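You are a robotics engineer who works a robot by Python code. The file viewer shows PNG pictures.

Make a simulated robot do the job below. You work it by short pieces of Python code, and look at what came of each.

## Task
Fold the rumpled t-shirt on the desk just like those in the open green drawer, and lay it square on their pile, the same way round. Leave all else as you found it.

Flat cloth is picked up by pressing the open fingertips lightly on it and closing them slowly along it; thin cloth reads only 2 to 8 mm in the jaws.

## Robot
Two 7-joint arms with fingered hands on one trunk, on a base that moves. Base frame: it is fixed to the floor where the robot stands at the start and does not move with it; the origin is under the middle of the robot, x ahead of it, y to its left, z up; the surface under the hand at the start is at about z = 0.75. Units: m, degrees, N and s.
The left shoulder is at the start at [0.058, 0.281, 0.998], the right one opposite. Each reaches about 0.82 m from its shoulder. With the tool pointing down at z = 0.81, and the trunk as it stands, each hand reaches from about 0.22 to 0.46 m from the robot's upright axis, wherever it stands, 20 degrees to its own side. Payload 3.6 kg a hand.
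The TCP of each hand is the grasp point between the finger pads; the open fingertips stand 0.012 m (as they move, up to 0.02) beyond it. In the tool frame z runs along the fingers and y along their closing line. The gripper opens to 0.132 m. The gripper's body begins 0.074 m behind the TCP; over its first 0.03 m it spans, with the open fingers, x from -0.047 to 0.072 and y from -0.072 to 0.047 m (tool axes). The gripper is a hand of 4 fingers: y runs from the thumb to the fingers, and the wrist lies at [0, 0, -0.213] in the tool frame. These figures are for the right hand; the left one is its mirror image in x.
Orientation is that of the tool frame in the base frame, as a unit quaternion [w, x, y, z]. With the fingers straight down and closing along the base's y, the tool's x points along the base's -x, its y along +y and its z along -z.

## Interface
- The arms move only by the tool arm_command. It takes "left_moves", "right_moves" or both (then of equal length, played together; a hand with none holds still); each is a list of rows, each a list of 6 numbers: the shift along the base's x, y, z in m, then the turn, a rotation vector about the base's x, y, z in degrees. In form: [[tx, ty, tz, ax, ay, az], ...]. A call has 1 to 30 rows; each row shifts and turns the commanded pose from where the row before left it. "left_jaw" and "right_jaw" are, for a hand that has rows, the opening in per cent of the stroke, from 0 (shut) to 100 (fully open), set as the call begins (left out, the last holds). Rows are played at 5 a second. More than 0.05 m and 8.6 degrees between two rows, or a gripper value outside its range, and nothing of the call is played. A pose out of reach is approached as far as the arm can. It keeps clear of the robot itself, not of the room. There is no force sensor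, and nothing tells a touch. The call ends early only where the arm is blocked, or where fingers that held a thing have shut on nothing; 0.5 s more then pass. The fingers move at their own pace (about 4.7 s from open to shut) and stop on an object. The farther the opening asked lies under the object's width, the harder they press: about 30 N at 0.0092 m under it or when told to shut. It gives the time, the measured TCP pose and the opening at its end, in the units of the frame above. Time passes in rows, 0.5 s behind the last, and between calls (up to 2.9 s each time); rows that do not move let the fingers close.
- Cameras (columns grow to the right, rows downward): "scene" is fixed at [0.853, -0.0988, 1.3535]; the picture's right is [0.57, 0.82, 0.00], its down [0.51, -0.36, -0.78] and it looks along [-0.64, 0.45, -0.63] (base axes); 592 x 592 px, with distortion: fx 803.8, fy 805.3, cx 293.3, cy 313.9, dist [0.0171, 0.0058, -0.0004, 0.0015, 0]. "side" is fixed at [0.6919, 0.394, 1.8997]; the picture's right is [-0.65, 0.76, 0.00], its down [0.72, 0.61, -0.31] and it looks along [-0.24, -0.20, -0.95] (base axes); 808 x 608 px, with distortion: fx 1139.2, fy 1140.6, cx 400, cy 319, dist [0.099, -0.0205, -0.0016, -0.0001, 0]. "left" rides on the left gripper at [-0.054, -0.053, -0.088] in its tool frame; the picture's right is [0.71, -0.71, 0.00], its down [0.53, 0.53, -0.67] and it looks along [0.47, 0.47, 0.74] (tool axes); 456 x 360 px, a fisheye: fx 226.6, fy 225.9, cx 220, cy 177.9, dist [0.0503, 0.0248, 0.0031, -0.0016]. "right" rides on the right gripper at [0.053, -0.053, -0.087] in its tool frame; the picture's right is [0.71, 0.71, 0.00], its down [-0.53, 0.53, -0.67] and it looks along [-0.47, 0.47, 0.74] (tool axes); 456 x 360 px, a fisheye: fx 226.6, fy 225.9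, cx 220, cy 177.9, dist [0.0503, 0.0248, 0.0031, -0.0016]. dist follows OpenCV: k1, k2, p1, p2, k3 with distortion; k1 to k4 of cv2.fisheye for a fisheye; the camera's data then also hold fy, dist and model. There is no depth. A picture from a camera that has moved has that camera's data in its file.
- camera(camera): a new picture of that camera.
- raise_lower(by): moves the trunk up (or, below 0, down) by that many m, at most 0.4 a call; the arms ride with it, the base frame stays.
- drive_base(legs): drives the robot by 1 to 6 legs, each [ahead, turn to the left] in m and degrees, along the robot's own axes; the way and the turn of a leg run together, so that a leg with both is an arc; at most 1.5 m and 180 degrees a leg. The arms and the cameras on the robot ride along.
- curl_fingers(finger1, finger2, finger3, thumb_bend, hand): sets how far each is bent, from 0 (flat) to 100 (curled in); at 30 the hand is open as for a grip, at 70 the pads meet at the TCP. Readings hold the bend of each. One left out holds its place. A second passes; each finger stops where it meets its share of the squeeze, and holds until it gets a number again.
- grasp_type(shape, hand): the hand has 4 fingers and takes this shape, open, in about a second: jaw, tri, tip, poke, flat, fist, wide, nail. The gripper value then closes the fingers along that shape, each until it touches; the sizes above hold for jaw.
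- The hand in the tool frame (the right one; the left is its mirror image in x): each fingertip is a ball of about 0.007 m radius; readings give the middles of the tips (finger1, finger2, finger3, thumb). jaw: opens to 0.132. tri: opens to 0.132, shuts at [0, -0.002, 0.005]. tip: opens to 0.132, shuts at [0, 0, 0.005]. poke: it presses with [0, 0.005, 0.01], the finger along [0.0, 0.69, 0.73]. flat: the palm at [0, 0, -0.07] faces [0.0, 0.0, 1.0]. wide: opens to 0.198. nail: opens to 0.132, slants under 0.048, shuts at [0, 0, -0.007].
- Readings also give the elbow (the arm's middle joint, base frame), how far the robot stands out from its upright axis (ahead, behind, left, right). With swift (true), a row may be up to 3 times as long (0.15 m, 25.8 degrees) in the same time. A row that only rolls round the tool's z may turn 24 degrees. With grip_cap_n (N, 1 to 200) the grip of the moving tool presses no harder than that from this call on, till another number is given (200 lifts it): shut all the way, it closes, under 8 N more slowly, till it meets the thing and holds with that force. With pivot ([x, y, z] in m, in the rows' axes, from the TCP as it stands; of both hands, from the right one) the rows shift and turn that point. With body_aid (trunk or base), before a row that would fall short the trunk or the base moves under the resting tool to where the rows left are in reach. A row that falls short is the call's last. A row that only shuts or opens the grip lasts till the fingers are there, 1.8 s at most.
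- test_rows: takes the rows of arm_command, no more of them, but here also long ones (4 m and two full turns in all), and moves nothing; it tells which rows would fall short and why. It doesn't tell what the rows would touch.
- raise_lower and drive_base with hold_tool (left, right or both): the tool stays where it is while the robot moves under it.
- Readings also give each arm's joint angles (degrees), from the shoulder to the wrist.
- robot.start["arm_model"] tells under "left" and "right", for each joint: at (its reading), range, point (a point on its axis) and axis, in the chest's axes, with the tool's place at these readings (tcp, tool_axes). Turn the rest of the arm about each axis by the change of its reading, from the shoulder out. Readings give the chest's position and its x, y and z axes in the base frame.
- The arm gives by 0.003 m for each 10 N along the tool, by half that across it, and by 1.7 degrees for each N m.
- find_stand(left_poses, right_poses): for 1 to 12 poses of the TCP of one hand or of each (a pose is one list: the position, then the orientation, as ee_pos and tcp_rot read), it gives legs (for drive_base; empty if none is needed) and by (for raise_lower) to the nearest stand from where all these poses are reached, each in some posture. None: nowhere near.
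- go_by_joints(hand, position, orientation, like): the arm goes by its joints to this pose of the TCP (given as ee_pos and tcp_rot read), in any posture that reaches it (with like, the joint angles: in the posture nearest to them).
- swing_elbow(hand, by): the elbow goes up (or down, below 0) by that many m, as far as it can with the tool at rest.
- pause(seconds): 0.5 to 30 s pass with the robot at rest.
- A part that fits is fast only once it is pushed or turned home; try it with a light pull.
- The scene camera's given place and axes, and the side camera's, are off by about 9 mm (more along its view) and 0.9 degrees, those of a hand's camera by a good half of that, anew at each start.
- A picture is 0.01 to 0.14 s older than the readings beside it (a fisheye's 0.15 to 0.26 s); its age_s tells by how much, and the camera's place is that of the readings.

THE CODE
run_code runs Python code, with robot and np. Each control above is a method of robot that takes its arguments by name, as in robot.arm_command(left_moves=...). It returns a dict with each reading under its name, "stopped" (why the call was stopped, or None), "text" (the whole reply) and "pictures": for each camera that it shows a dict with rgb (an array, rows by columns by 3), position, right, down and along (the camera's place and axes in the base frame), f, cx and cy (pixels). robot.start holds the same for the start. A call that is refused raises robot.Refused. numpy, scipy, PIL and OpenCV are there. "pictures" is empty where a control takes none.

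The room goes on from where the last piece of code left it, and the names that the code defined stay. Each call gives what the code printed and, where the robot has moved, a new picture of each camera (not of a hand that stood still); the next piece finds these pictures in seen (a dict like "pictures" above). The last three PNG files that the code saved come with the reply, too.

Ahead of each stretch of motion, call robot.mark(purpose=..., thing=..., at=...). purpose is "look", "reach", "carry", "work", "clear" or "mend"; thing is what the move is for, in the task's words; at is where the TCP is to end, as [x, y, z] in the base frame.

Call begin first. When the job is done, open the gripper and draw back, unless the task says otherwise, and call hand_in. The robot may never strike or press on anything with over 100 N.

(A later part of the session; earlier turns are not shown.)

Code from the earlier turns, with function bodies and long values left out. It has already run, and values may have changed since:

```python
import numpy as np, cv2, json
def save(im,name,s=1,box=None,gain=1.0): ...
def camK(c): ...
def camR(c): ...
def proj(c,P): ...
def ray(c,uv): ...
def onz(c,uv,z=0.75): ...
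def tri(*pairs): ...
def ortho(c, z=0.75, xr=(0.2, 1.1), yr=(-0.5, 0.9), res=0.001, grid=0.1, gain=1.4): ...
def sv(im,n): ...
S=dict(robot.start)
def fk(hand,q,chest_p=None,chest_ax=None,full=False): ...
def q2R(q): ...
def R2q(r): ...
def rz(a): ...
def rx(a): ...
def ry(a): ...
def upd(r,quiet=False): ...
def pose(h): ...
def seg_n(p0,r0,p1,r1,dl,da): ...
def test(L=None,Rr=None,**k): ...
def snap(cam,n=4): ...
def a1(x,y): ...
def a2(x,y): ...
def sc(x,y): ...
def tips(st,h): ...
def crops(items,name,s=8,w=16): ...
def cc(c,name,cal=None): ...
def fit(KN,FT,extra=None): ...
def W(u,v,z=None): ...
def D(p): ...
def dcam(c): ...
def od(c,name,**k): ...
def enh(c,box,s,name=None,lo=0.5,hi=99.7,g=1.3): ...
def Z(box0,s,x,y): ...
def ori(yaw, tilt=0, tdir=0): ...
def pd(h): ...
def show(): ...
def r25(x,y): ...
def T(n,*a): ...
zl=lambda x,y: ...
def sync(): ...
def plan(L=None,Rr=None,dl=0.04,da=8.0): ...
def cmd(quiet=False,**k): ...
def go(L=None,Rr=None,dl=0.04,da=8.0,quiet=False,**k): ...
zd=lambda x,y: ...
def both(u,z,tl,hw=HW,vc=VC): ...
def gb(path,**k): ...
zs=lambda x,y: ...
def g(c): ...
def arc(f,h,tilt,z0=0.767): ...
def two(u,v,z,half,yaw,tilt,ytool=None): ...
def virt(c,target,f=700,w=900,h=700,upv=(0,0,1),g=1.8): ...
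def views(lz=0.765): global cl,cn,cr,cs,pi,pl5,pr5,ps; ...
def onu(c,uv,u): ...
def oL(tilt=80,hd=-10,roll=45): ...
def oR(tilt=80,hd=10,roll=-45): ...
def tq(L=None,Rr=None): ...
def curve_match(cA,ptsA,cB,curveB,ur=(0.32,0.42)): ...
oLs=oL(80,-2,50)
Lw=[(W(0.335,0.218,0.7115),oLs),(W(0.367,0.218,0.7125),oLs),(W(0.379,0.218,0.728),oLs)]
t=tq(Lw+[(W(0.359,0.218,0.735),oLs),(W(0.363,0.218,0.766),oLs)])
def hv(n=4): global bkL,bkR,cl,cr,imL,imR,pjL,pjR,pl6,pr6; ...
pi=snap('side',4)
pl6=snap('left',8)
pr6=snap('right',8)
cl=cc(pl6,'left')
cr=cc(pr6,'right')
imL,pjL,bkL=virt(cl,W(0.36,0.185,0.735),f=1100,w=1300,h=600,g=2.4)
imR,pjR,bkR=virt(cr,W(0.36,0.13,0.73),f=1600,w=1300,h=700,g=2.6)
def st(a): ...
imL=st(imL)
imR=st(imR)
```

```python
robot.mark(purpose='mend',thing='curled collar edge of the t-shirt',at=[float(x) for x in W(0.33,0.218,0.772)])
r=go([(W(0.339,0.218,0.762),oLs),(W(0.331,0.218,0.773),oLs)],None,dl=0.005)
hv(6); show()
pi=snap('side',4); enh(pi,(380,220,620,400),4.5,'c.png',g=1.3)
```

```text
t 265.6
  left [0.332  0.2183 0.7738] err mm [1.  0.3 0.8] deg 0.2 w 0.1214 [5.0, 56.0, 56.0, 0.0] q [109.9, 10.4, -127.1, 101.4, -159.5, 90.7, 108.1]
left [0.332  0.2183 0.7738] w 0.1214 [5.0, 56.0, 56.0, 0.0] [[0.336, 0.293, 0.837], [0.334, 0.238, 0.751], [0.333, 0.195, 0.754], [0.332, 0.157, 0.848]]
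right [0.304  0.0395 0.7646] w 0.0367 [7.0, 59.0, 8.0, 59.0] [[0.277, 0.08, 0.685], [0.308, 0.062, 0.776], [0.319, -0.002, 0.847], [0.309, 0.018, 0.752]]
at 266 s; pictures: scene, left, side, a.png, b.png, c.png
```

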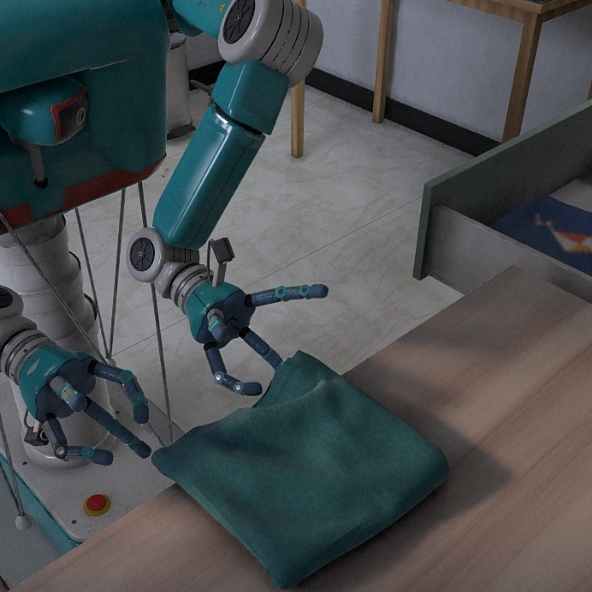

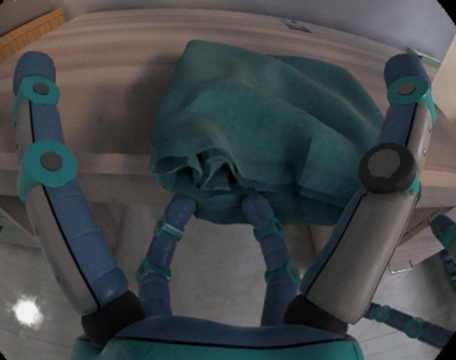

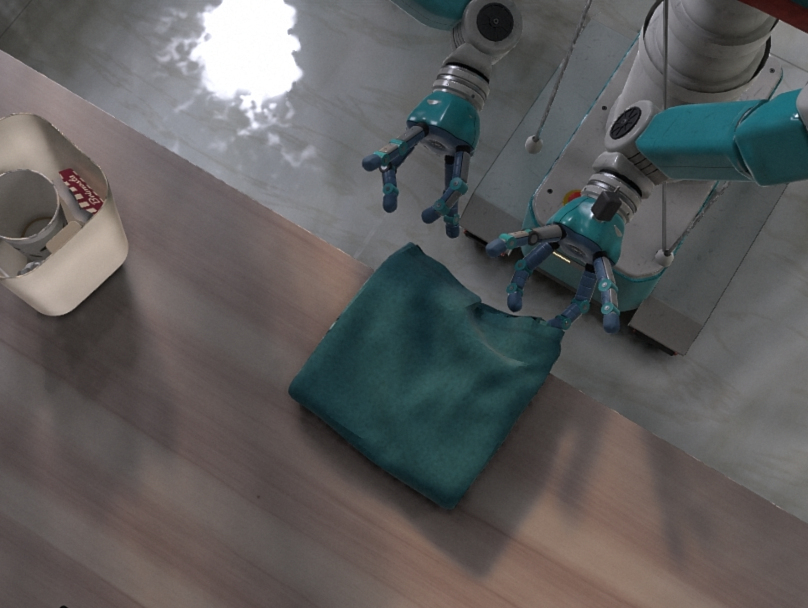

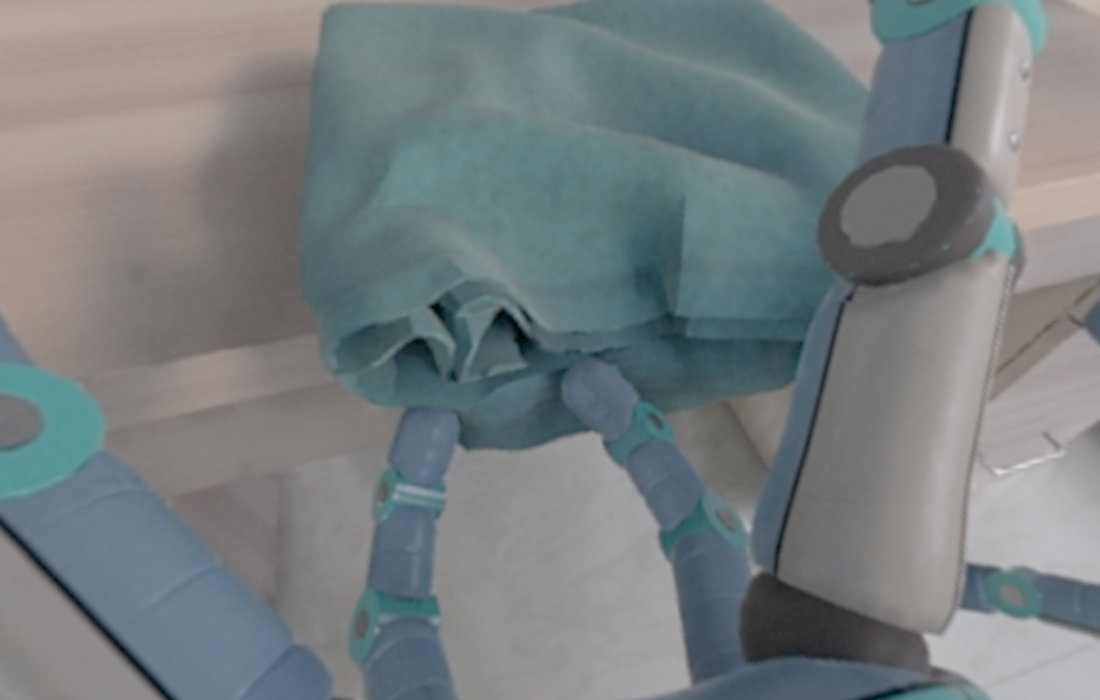

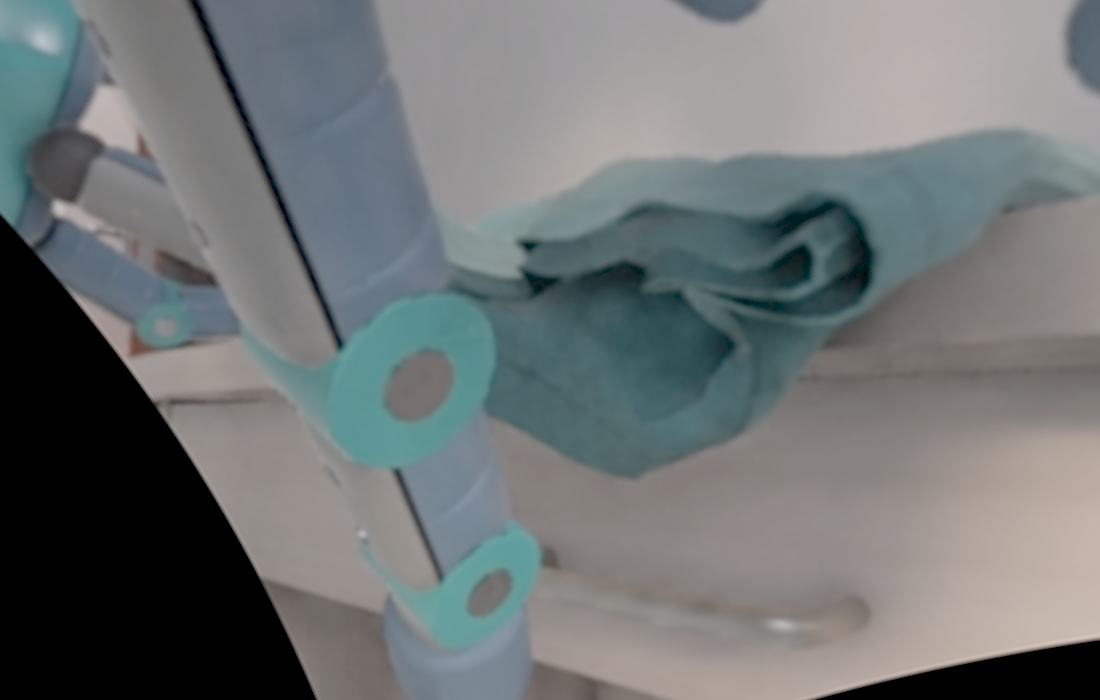

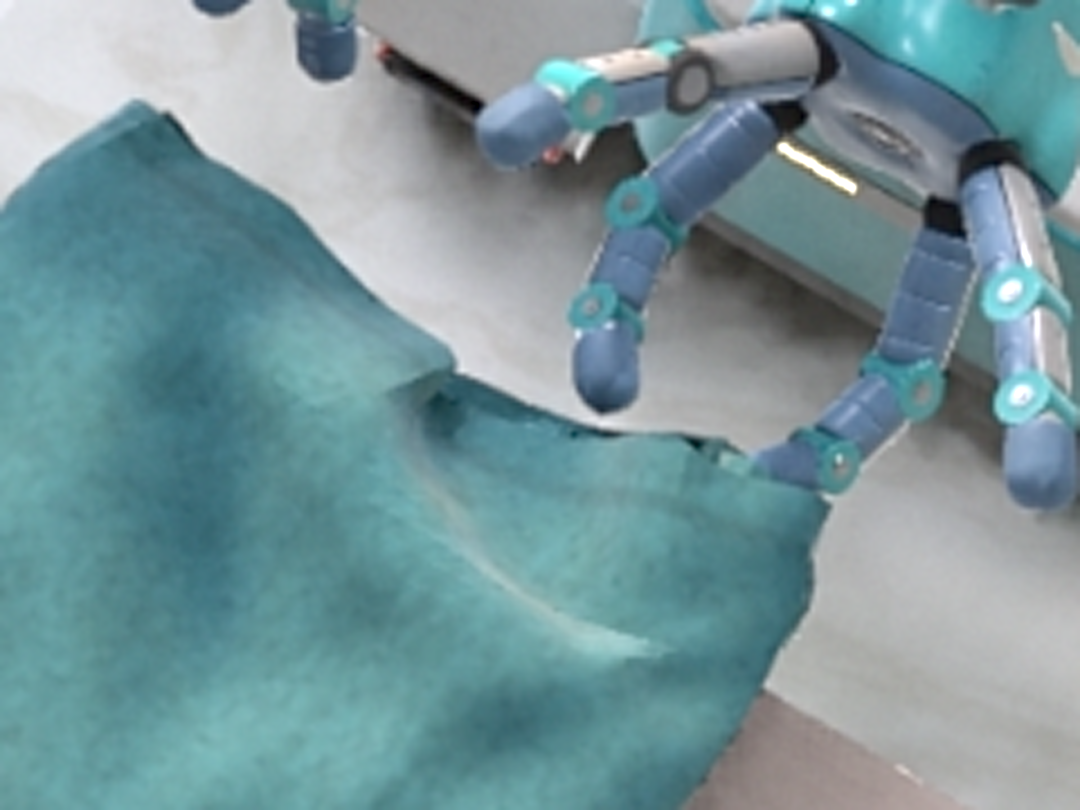

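```python
Lc=[bkL(p) for p in [(400,405),(460,448),(520,449),(580,432),(670,412),(730,398),(790,385),(850,365)]]
curve_match(cr,[bkR(p) for p in [(490,412),(530,430),(560,445),(600,463),(635,477),(700,452)]],cl,Lc)
for p in [(335,372),(380,403),(430,408),(460,448),(520,449),(580,432)]: print('L',p,[onu(cl,bkL(p),u).round(3).tolist() for u in (0.335,0.345,0.355)])
print('desk edge L',[onu(cl,bkL(p),0.378).round(3).tolist() for p in [(200,353),(200,415)]])
cs=cc(pi,'side')
T('hem Lcorner',(cl,bkL((332,368))),(cs,np.array([830,505])/4.5+[380,220]))
T('hem pleat',(cl,bkL((680,316))),(cs,np.array([455,365])/4.5+[380,220]))
T('inner tip',(cl,bkL((592,385))),(cs,np.array([605,378])/4.5+[380,220]))
print(D(tips(S,'left'))[2].round(3))
```

```text
0.4 [0.34  0.15  0.714]
   0.2 [0.342 0.138 0.71 ]
   0.3 [0.343 0.13  0.707]
   0.3 [0.344 0.12  0.703]
   0.3 [0.346 0.111 0.701]
   0.0 [0.344 0.094 0.707]
L (335, 372) [[0.335, 0.254, 0.776], [0.345, 0.257, 0.764], [0.355, 0.261, 0.752]]
L (380, 403) [[0.335, 0.248, 0.762], [0.345, 0.251, 0.748], [0.355, 0.254, 0.734]]
L (430, 408) [[0.335, 0.238, 0.755], [0.345, 0.239, 0.74], [0.355, 0.241, 0.725]]
L (460, 448) [[0.335, 0.233, 0.732], [0.345, 0.234, 0.714], [0.355, 0.235, 0.696]]
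L (520, 449) [[0.335, 0.216, 0.723], [0.345, 0.215, 0.703], [0.355, 0.213, 0.684]]
L (580, 432) [[0.335, 0.197, 0.724], [0.345, 0.193, 0.705], [0.355, 0.189, 0.686]]
desk edge L [[0.378, 0.301, 0.745], [0.378, 0.315, 0.717]]
hem Lcorner [0.338 0.253 0.775] [0.0015 0.0015]
hem pleat [0.349 0.161 0.752] [0.0023 0.0023]
inner tip [0.332 0.193 0.753] [0.0027 0.0027]
[0.333 0.195 0.754]
at 266 s; pictures: none, as the robot has not moved
```

```python
oRs=oR(80,8,-53)
robot.mark(purpose='reach',thing='collar end of the folded t-shirt',at=[float(x) for x in W(0.361,0.112,0.768)])
r=upd(robot.curl_fingers(finger1=57,finger2=0,finger3=3,thumb_bend=56,hand='right'),quiet=True)
r=upd(robot.curl_fingers(thumb_bend=47,hand='left'),quiet=True)
Rw=[(W(0.308,0.075,0.725),oR(80,8,-42)),(W(0.318,0.110,0.712),oRs)]
Rs=[(W(0.347,0.112,0.712),oRs),(W(0.377,0.112,0.721),oRs),(W(0.371,0.112,0.732),oRs),(W(0.360,0.112,0.743),oRs),(W(0.358,0.112,0.756),oR(80,8,-49)),(W(0.360,0.112,0.768),oR(80,8,-45))]
t=tq(None,Rw+Rs);print(t)
if t.startswith('every'):
    r=go(None,Rw,dl=0.012,da=4)
    hv(5); show()
```

```text
every row is in reach
t 270.7
  right [0.3169 0.1094 0.7115] err mm [-1.1 -0.6 -0.5] deg 0.2 w 0.0262 [56.0, 5.0, 0.0, 56.0] q [57.9, 34.5, -85.8, 106.6, -29.7, -78.2, 65.8]
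left [0.3318 0.2184 0.7733] w 0.0928 [5.0, 56.0, 56.0, 47.0] [[0.336, 0.293, 0.837], [0.334, 0.238, 0.75], [0.333, 0.196, 0.753], [0.343, 0.19, 0.805]]
right [0.3169 0.1094 0.7115] w 0.0262 [56.0, 5.0, 0.0, 56.0] [[0.315, 0.133, 0.693], [0.312, 0.167, 0.789], [0.327, 0.031, 0.772], [0.319, 0.092, 0.689]]
at 271 s; pictures: scene, right, left, side, a.png, b.png
```

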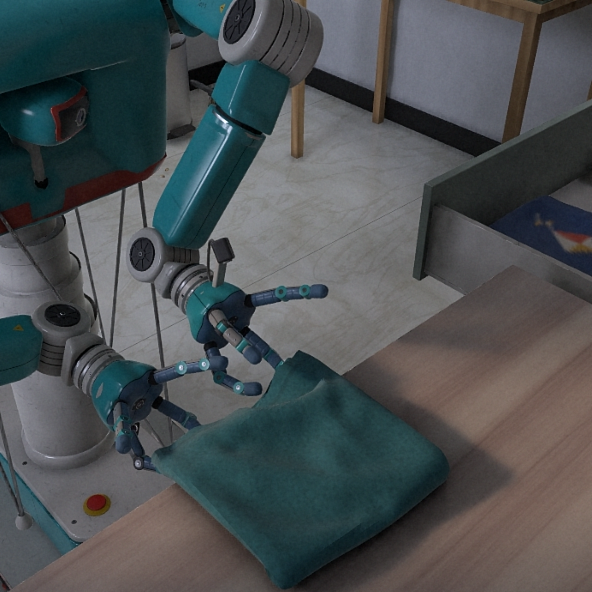

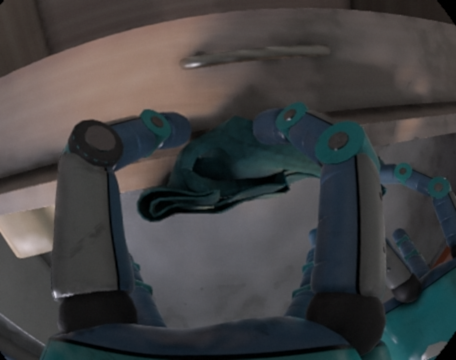

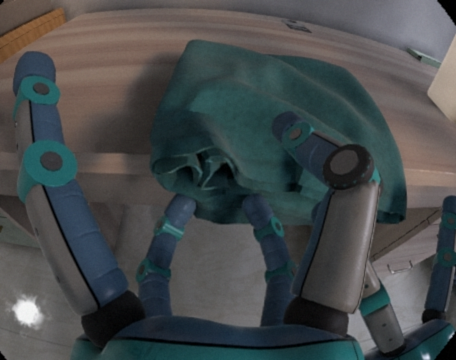

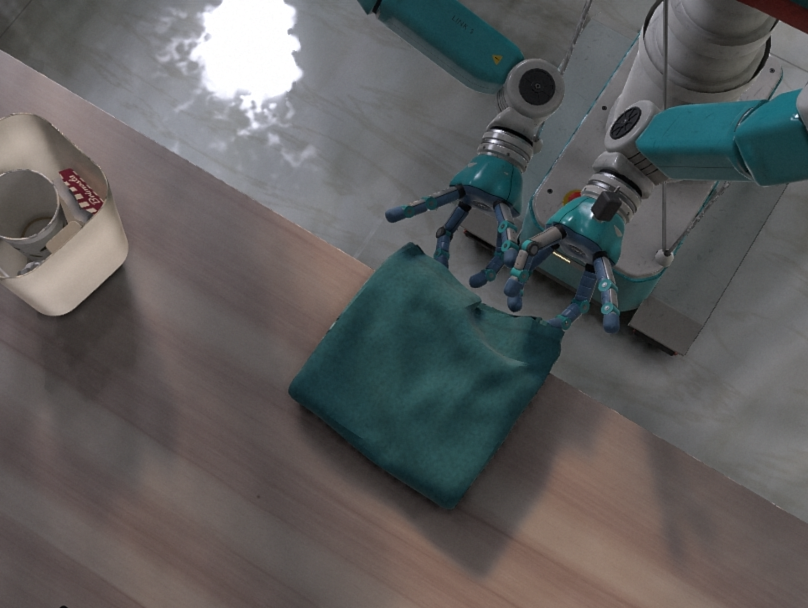

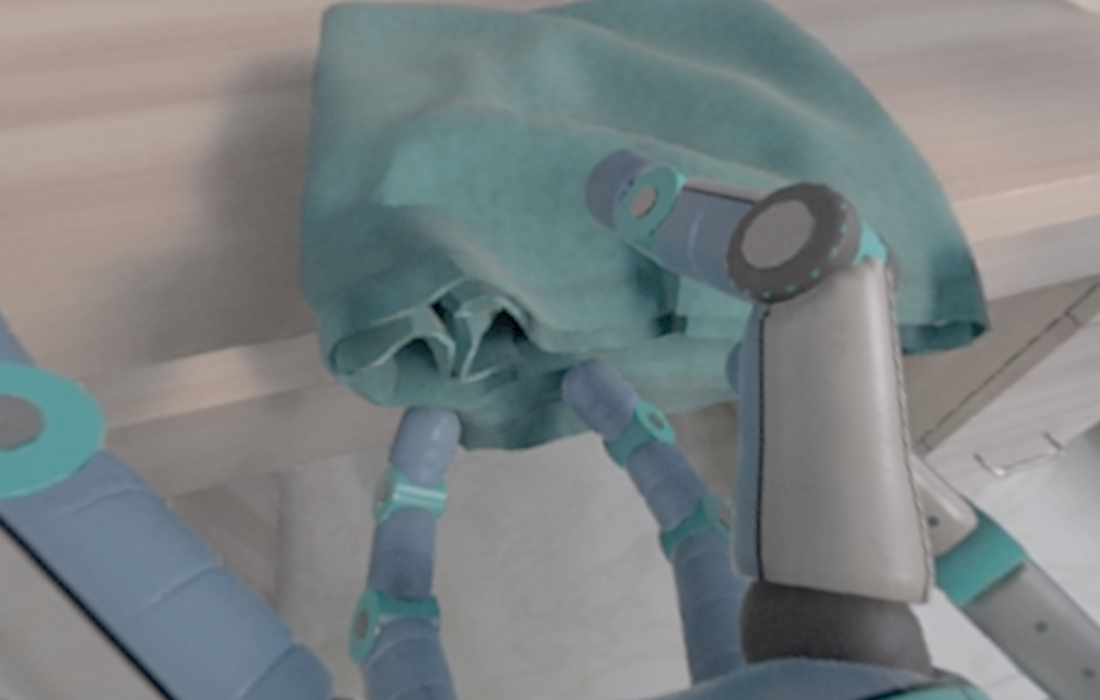

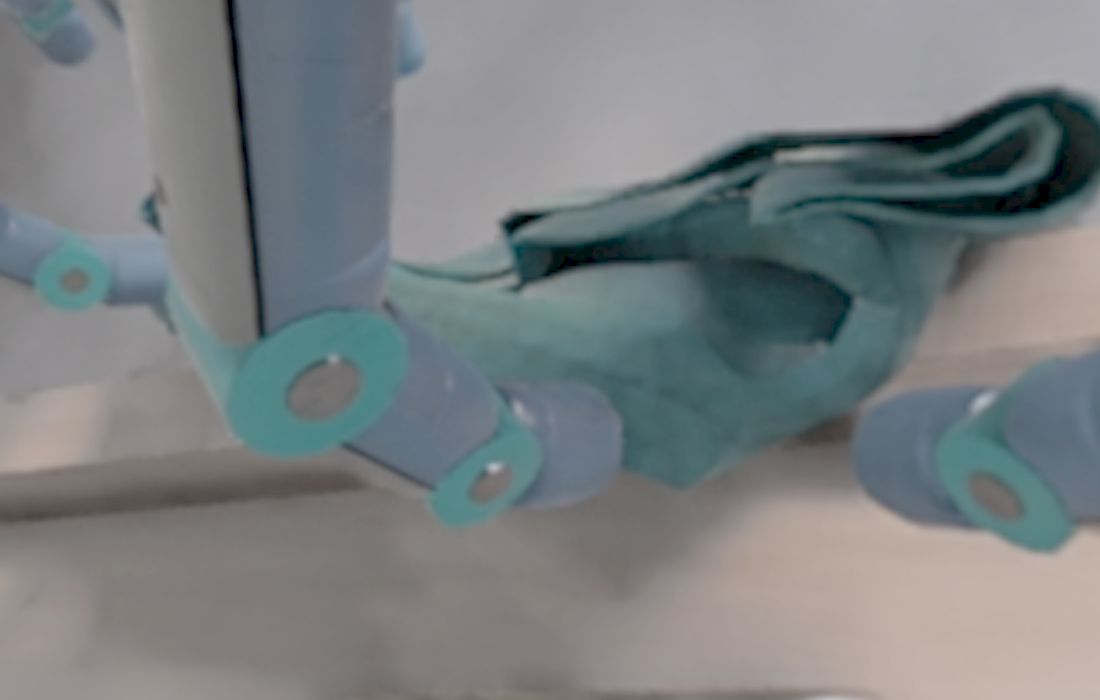

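```python
print(D(cr['position']).round(3))
for p in [(683,488),(620,468),(760,450),(850,410),(900,370),(960,250)]: print(p,[onu(cr,bkR(p),u).round(3).tolist() for u in (0.335,0.345,0.355)])
print('desk bottom edge',[onu(cr,bkR((1000,352)),u).round(3).tolist() for u in (0.37,0.378,0.386)])
print('desk top edge',[onu(cr,bkR((1050,232)),u).round(3).tolist() for u in (0.37,0.378,0.386)])
print('apron/top joint',[onu(cr,bkR((200,502)),u).round(3).tolist() for u in (0.39,0.40,0.41)])
print('handle',[onu(cr,(250,53),u).round(3).tolist() for u in (0.36,0.37,0.38)])
enh(pr6,(100,20,400,240),3.6,'a.png',g=1.3)
```

```text
[0.222 0.106 0.66 ]
(683, 488) [[0.335, 0.122, 0.692], [0.345, 0.123, 0.695], [0.355, 0.125, 0.698]]
(620, 468) [[0.335, 0.131, 0.696], [0.345, 0.133, 0.699], [0.355, 0.135, 0.702]]
(760, 450) [[0.335, 0.111, 0.697], [0.345, 0.111, 0.7], [0.355, 0.111, 0.703]]
(850, 410) [[0.335, 0.098, 0.701], [0.345, 0.097, 0.705], [0.355, 0.096, 0.709]]
(900, 370) [[0.335, 0.09, 0.706], [0.345, 0.089, 0.711], [0.355, 0.087, 0.715]]
(960, 250) [[0.335, 0.079, 0.724], [0.345, 0.076, 0.73], [0.355, 0.074, 0.736]]
desk bottom edge [[0.37, 0.068, 0.722], [0.378, 0.066, 0.726], [0.386, 0.064, 0.729]]
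desk top edge [[0.37, 0.055, 0.745], [0.378, 0.052, 0.75], [0.386, 0.049, 0.754]]
apron/top joint [[0.39, 0.255, 0.715], [0.4, 0.264, 0.719], [0.41, 0.273, 0.722]]
handle [[0.36, 0.139, 0.662], [0.37, 0.142, 0.662], [0.38, 0.144, 0.663]]
at 271 s; pictures: a.png
```

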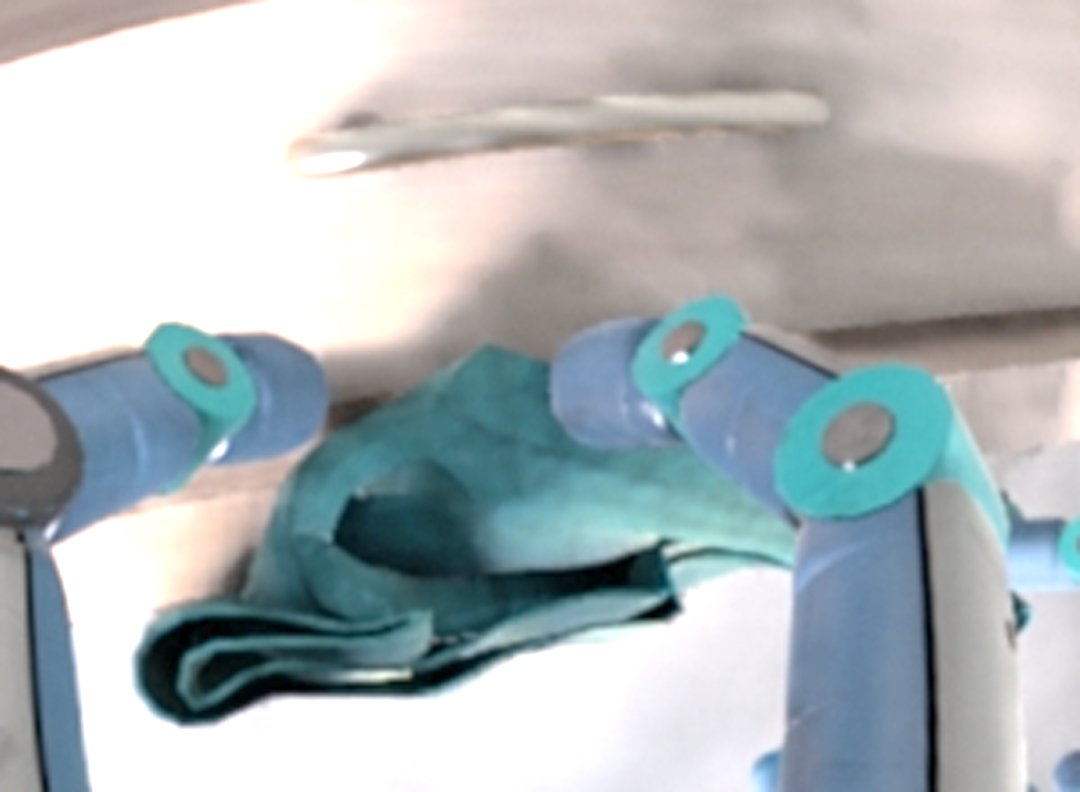

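```python
oRs=oR(80,8,-52)
Rs=[(W(0.329,0.112,0.7025),oRs),(W(0.353,0.112,0.703),oRs),(W(0.378,0.112,0.711),oRs),(W(0.377,0.112,0.721),oRs)]
t=tq(None,Rs);print(t)
if t.startswith('every'):
    r=go(None,Rs,dl=0.008,da=4)
    hv(5); show(); enh(pr6,(60,20,420,300),3,'b.png',g=1.3)
```

```text
every row is in reach
t 273.5
  right [0.3767 0.1116 0.7205] err mm [-0.3 -0.4 -0.5] deg 0.2 w 0.0262 [56.0, 5.0, 0.0, 56.0] q [62.0, 32.8, -83.2, 96.0, -25.6, -69.4, 66.2]
left [0.3318 0.2184 0.7732] w 0.0928 [5.0, 56.0, 56.0, 47.0] [[0.336, 0.293, 0.837], [0.334, 0.238, 0.75], [0.333, 0.196, 0.753], [0.343, 0.19, 0.805]]
right [0.3767 0.1116 0.7205] w 0.0262 [56.0, 5.0, 0.0, 56.0] [[0.375, 0.135, 0.702], [0.372, 0.171, 0.797], [0.386, 0.034, 0.783], [0.379, 0.094, 0.698]]
at 273 s; pictures: scene, right, side, a.png, b.png
```

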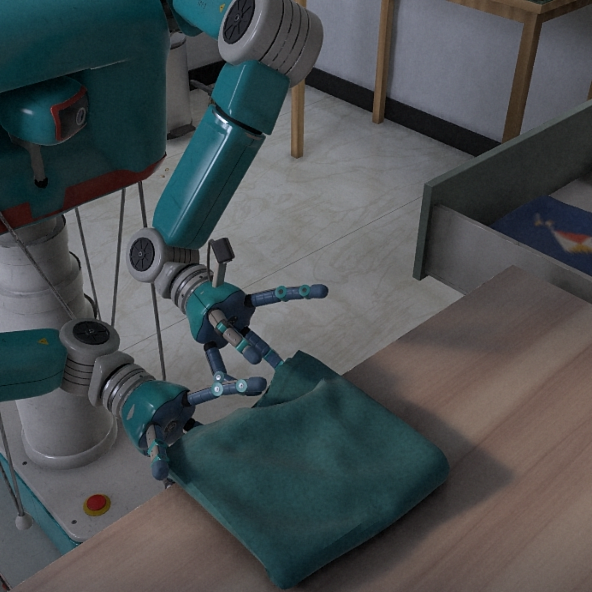

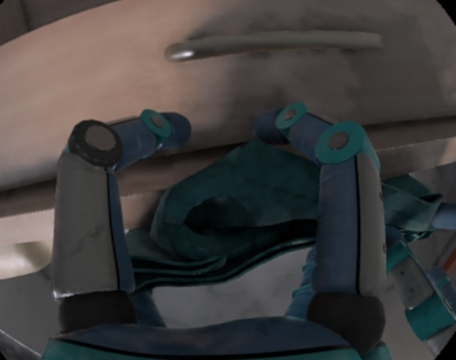

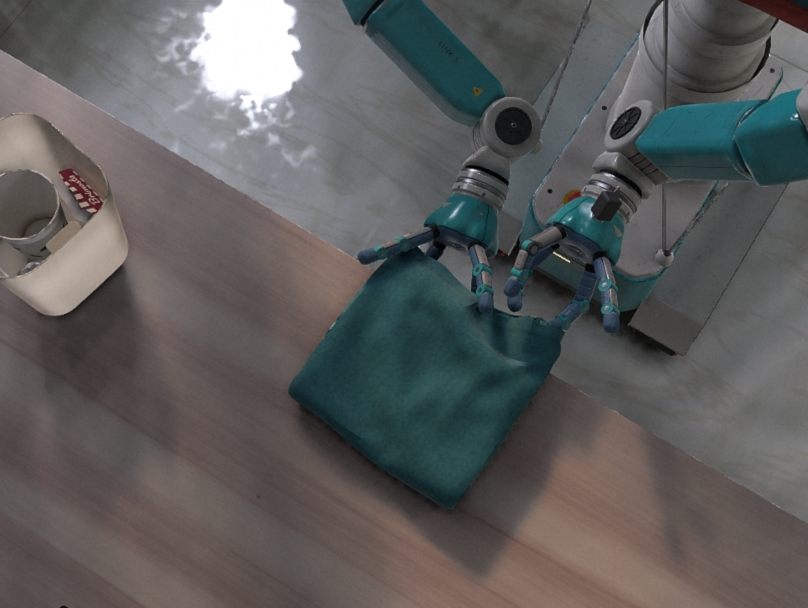

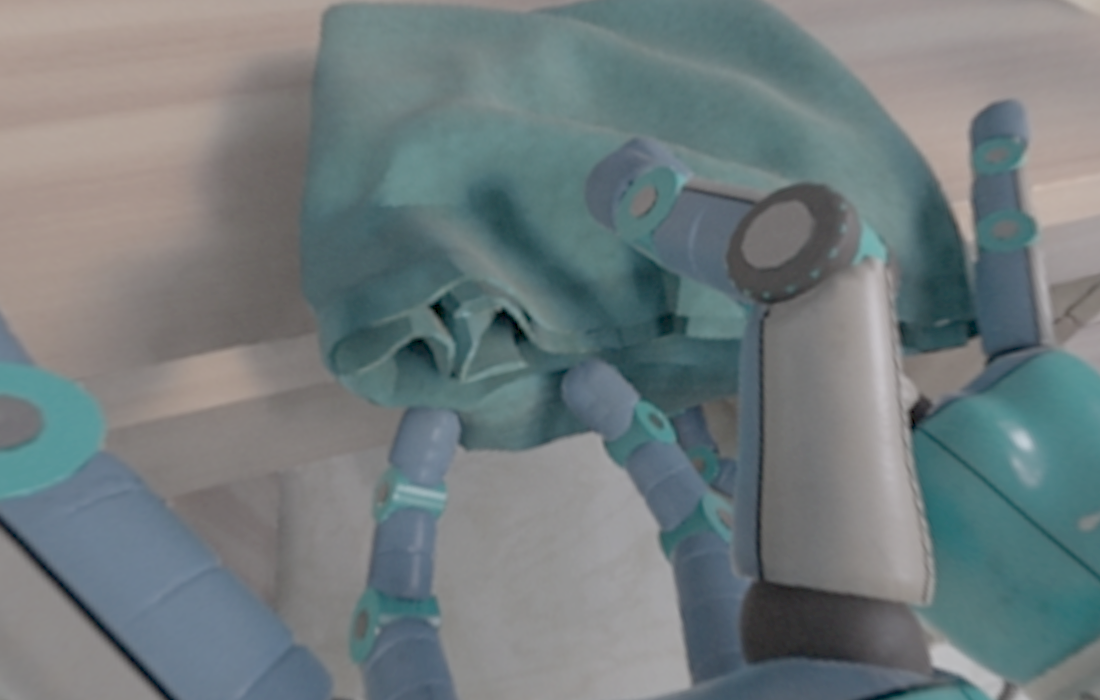

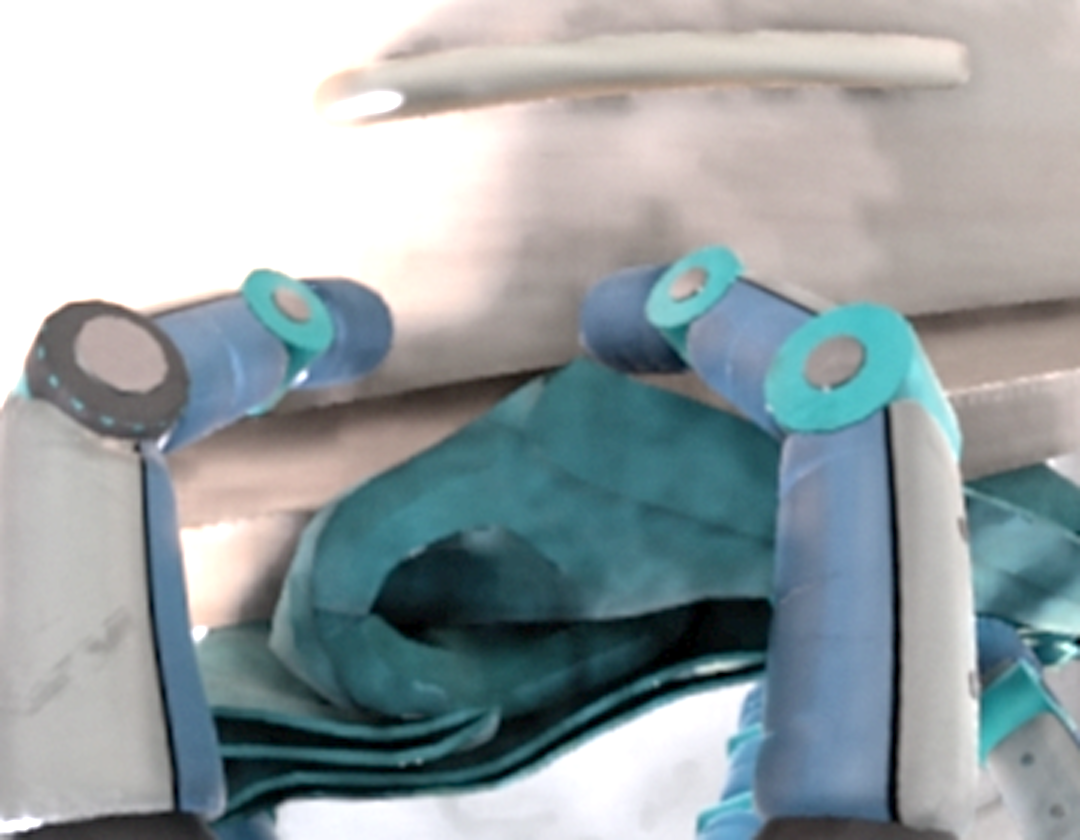

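```python
Rs=[(W(0.371,0.112,0.731),oRs),(W(0.362,0.112,0.741),oRs),(W(0.357,0.112,0.753),oRs),(W(0.358,0.112,0.765),oRs)]
t=tq(None,Rs);print(t)
if t.startswith('every'):
    r=go(None,Rs,dl=0.005,da=4)
    hv(5); show(); enh(pr6,(60,40,420,340),3,'b.png',g=1.3)
    pi=snap('side',4); enh(pi,(380,200,620,380),4.5,'c.png',g=1.3)
```

```text
every row is in reach
t 276.1
  right [0.3575 0.1116 0.7638] err mm [-0.5 -0.4 -1.2] deg 0.2 w 0.0262 [56.0, 5.0, 0.0, 56.0] q [64.2, 36.2, -81.4, 106.1, -21.2, -75.1, 61.5]
left [0.3317 0.2184 0.7731] w 0.0928 [5.0, 56.0, 56.0, 47.0] [[0.336, 0.293, 0.836], [0.333, 0.238, 0.75], [0.333, 0.196, 0.753], [0.342, 0.19, 0.805]]
right [0.3575 0.1116 0.7638] w 0.0262 [56.0, 5.0, 0.0, 56.0] [[0.356, 0.135, 0.745], [0.353, 0.171, 0.841], [0.367, 0.034, 0.826], [0.359, 0.094, 0.742]]
at 276 s; pictures: scene, right, side, a.png, b.png, c.png
```

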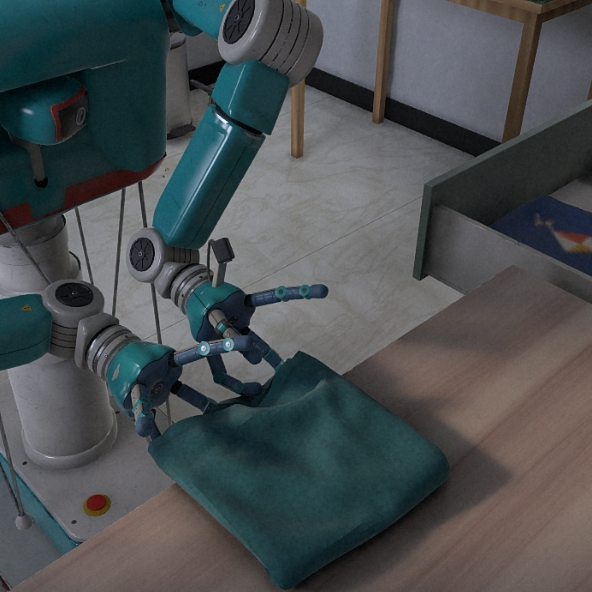

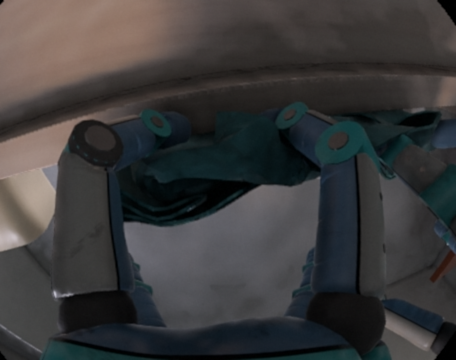

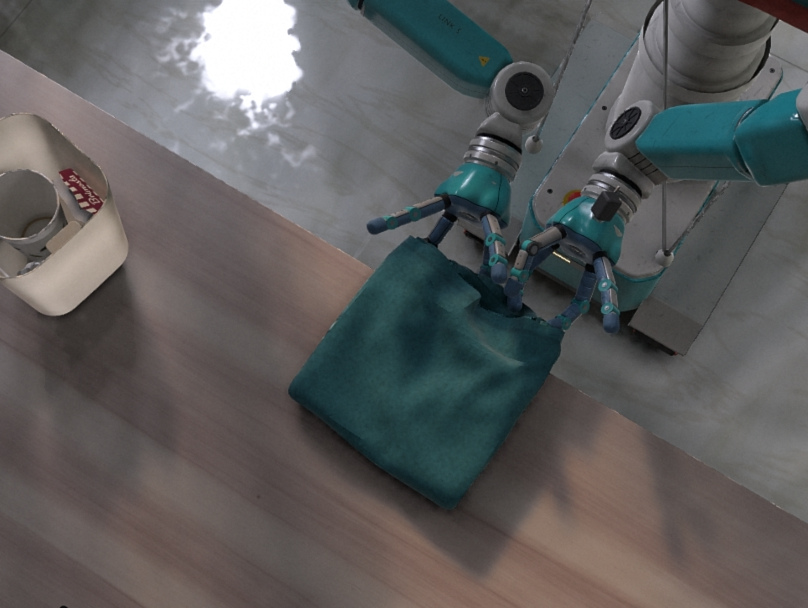

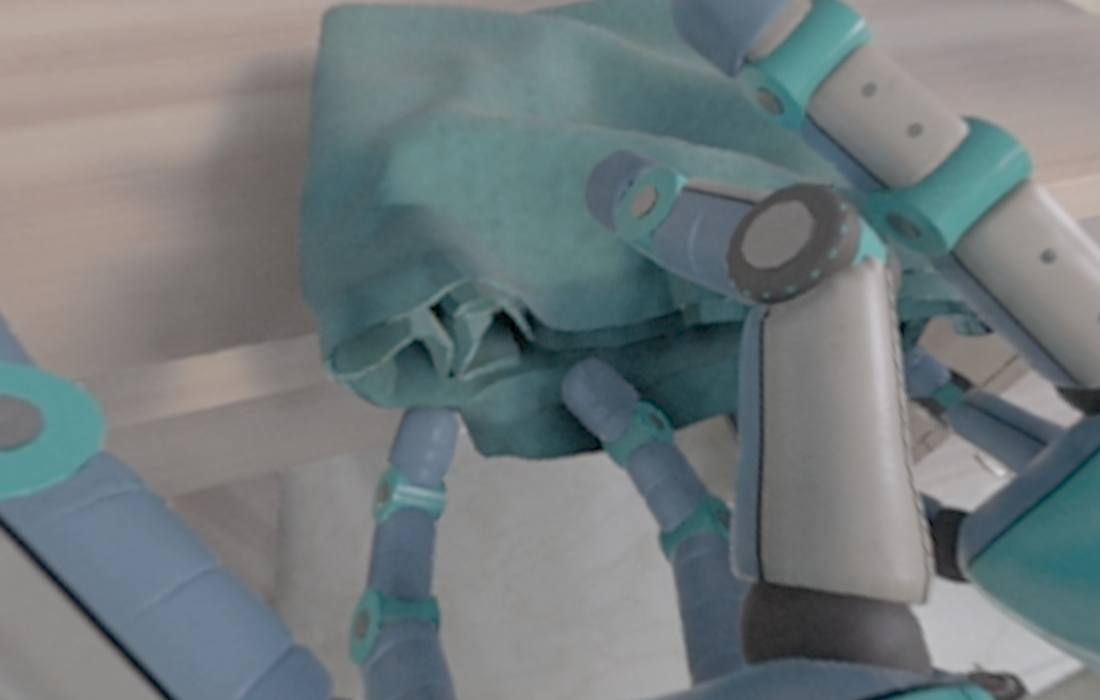

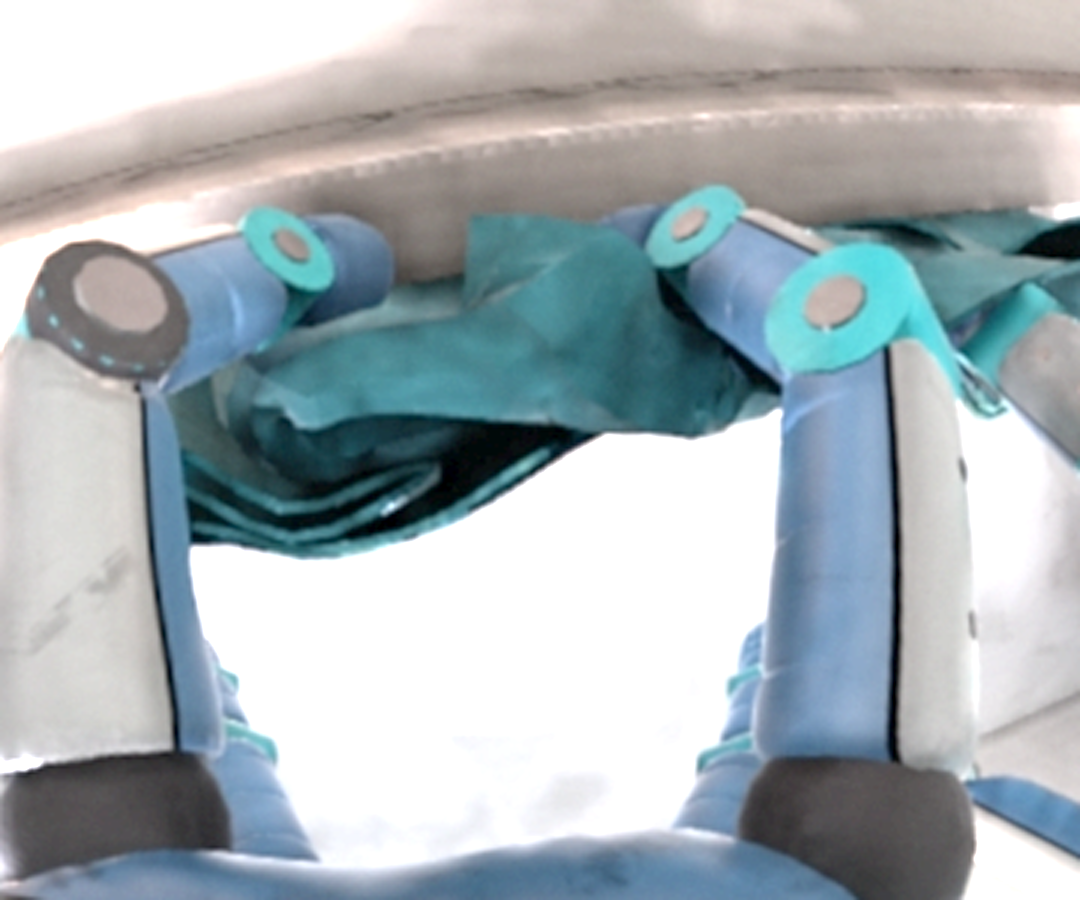

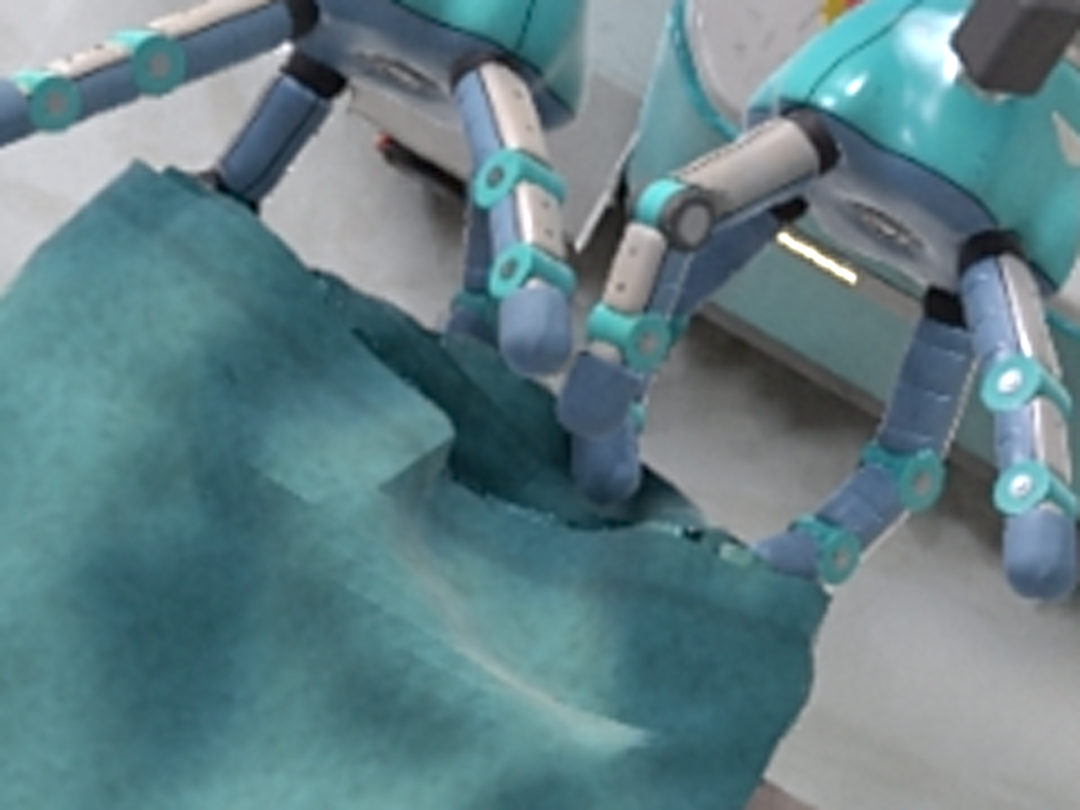

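```python
r=upd(robot.curl_fingers(finger2=56,finger3=56,hand='right'),quiet=True);print(S['right_bend'])
r=go(None,[(W(0.361,0.111,0.767),oR(80,8,-45))],dl=0.0007,da=1.0)
print(S['right_bend'])
if min(S['right_bend'])<52:
    r=upd(robot.pause(seconds=0.7),quiet=True);print(S['right_bend'])
r=upd(robot.curl_fingers(finger1=72,finger2=72,finger3=72,thumb_bend=72,hand='right'),quiet=True);print(S['right_bend'],r['text'][:300])
hv(4); show(); enh(pr6,(60,40,420,340),3,'b.png',g=1.3)
pi=snap('side',4); enh(pi,(380,200,620,380),4.5,'c.png',g=1.3)
```

```text
[56.0, 47.0, 39.0, 56.0]
t 279.3
  right [0.3601 0.1107 0.766 ] err mm [-0.9 -0.3 -1. ] deg 0.3 w 0.0272 [56.0, 56.0, 56.0, 56.0] q [67.0, 36.9, -84.3, 106.1, -20.0, -75.5, 57.1]
[56.0, 56.0, 56.0, 56.0]
[67.0, 66.0, 64.0, 69.0] time_s: 280.3
left_ee_pos: [0.2967, 0.264, 0.7732]
left_tcp_rot: [0.597, -0.363, 0.674, -0.239]
left_gripper_width: 0.0928
left_shape: fingers
left_bend: [5.0, 56.0, 56.0, 47.0]
left_fingertips: [[-0.0975, -0.0002, -0.0092], [-0.0006, 0.0298, 0.0051], [0.0298, 0.0002, 0.0053], [0.0001, -0.044, 0.005
left [0.3317 0.2184 0.7732] w 0.0928 [5.0, 56.0, 56.0, 47.0] [[0.336, 0.293, 0.837], [0.333, 0.238, 0.75], [0.333, 0.196, 0.753], [0.342, 0.19, 0.805]]
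right [0.36   0.1107 0.7658] w 0.0 [67.0, 66.0, 64.0, 69.0] [[0.364, 0.119, 0.757], [0.368, 0.121, 0.773], [0.371, 0.101, 0.776], [0.365, 0.106, 0.76]]
at 284 s; pictures: scene, right, side, a.png, b.png, c.png
```

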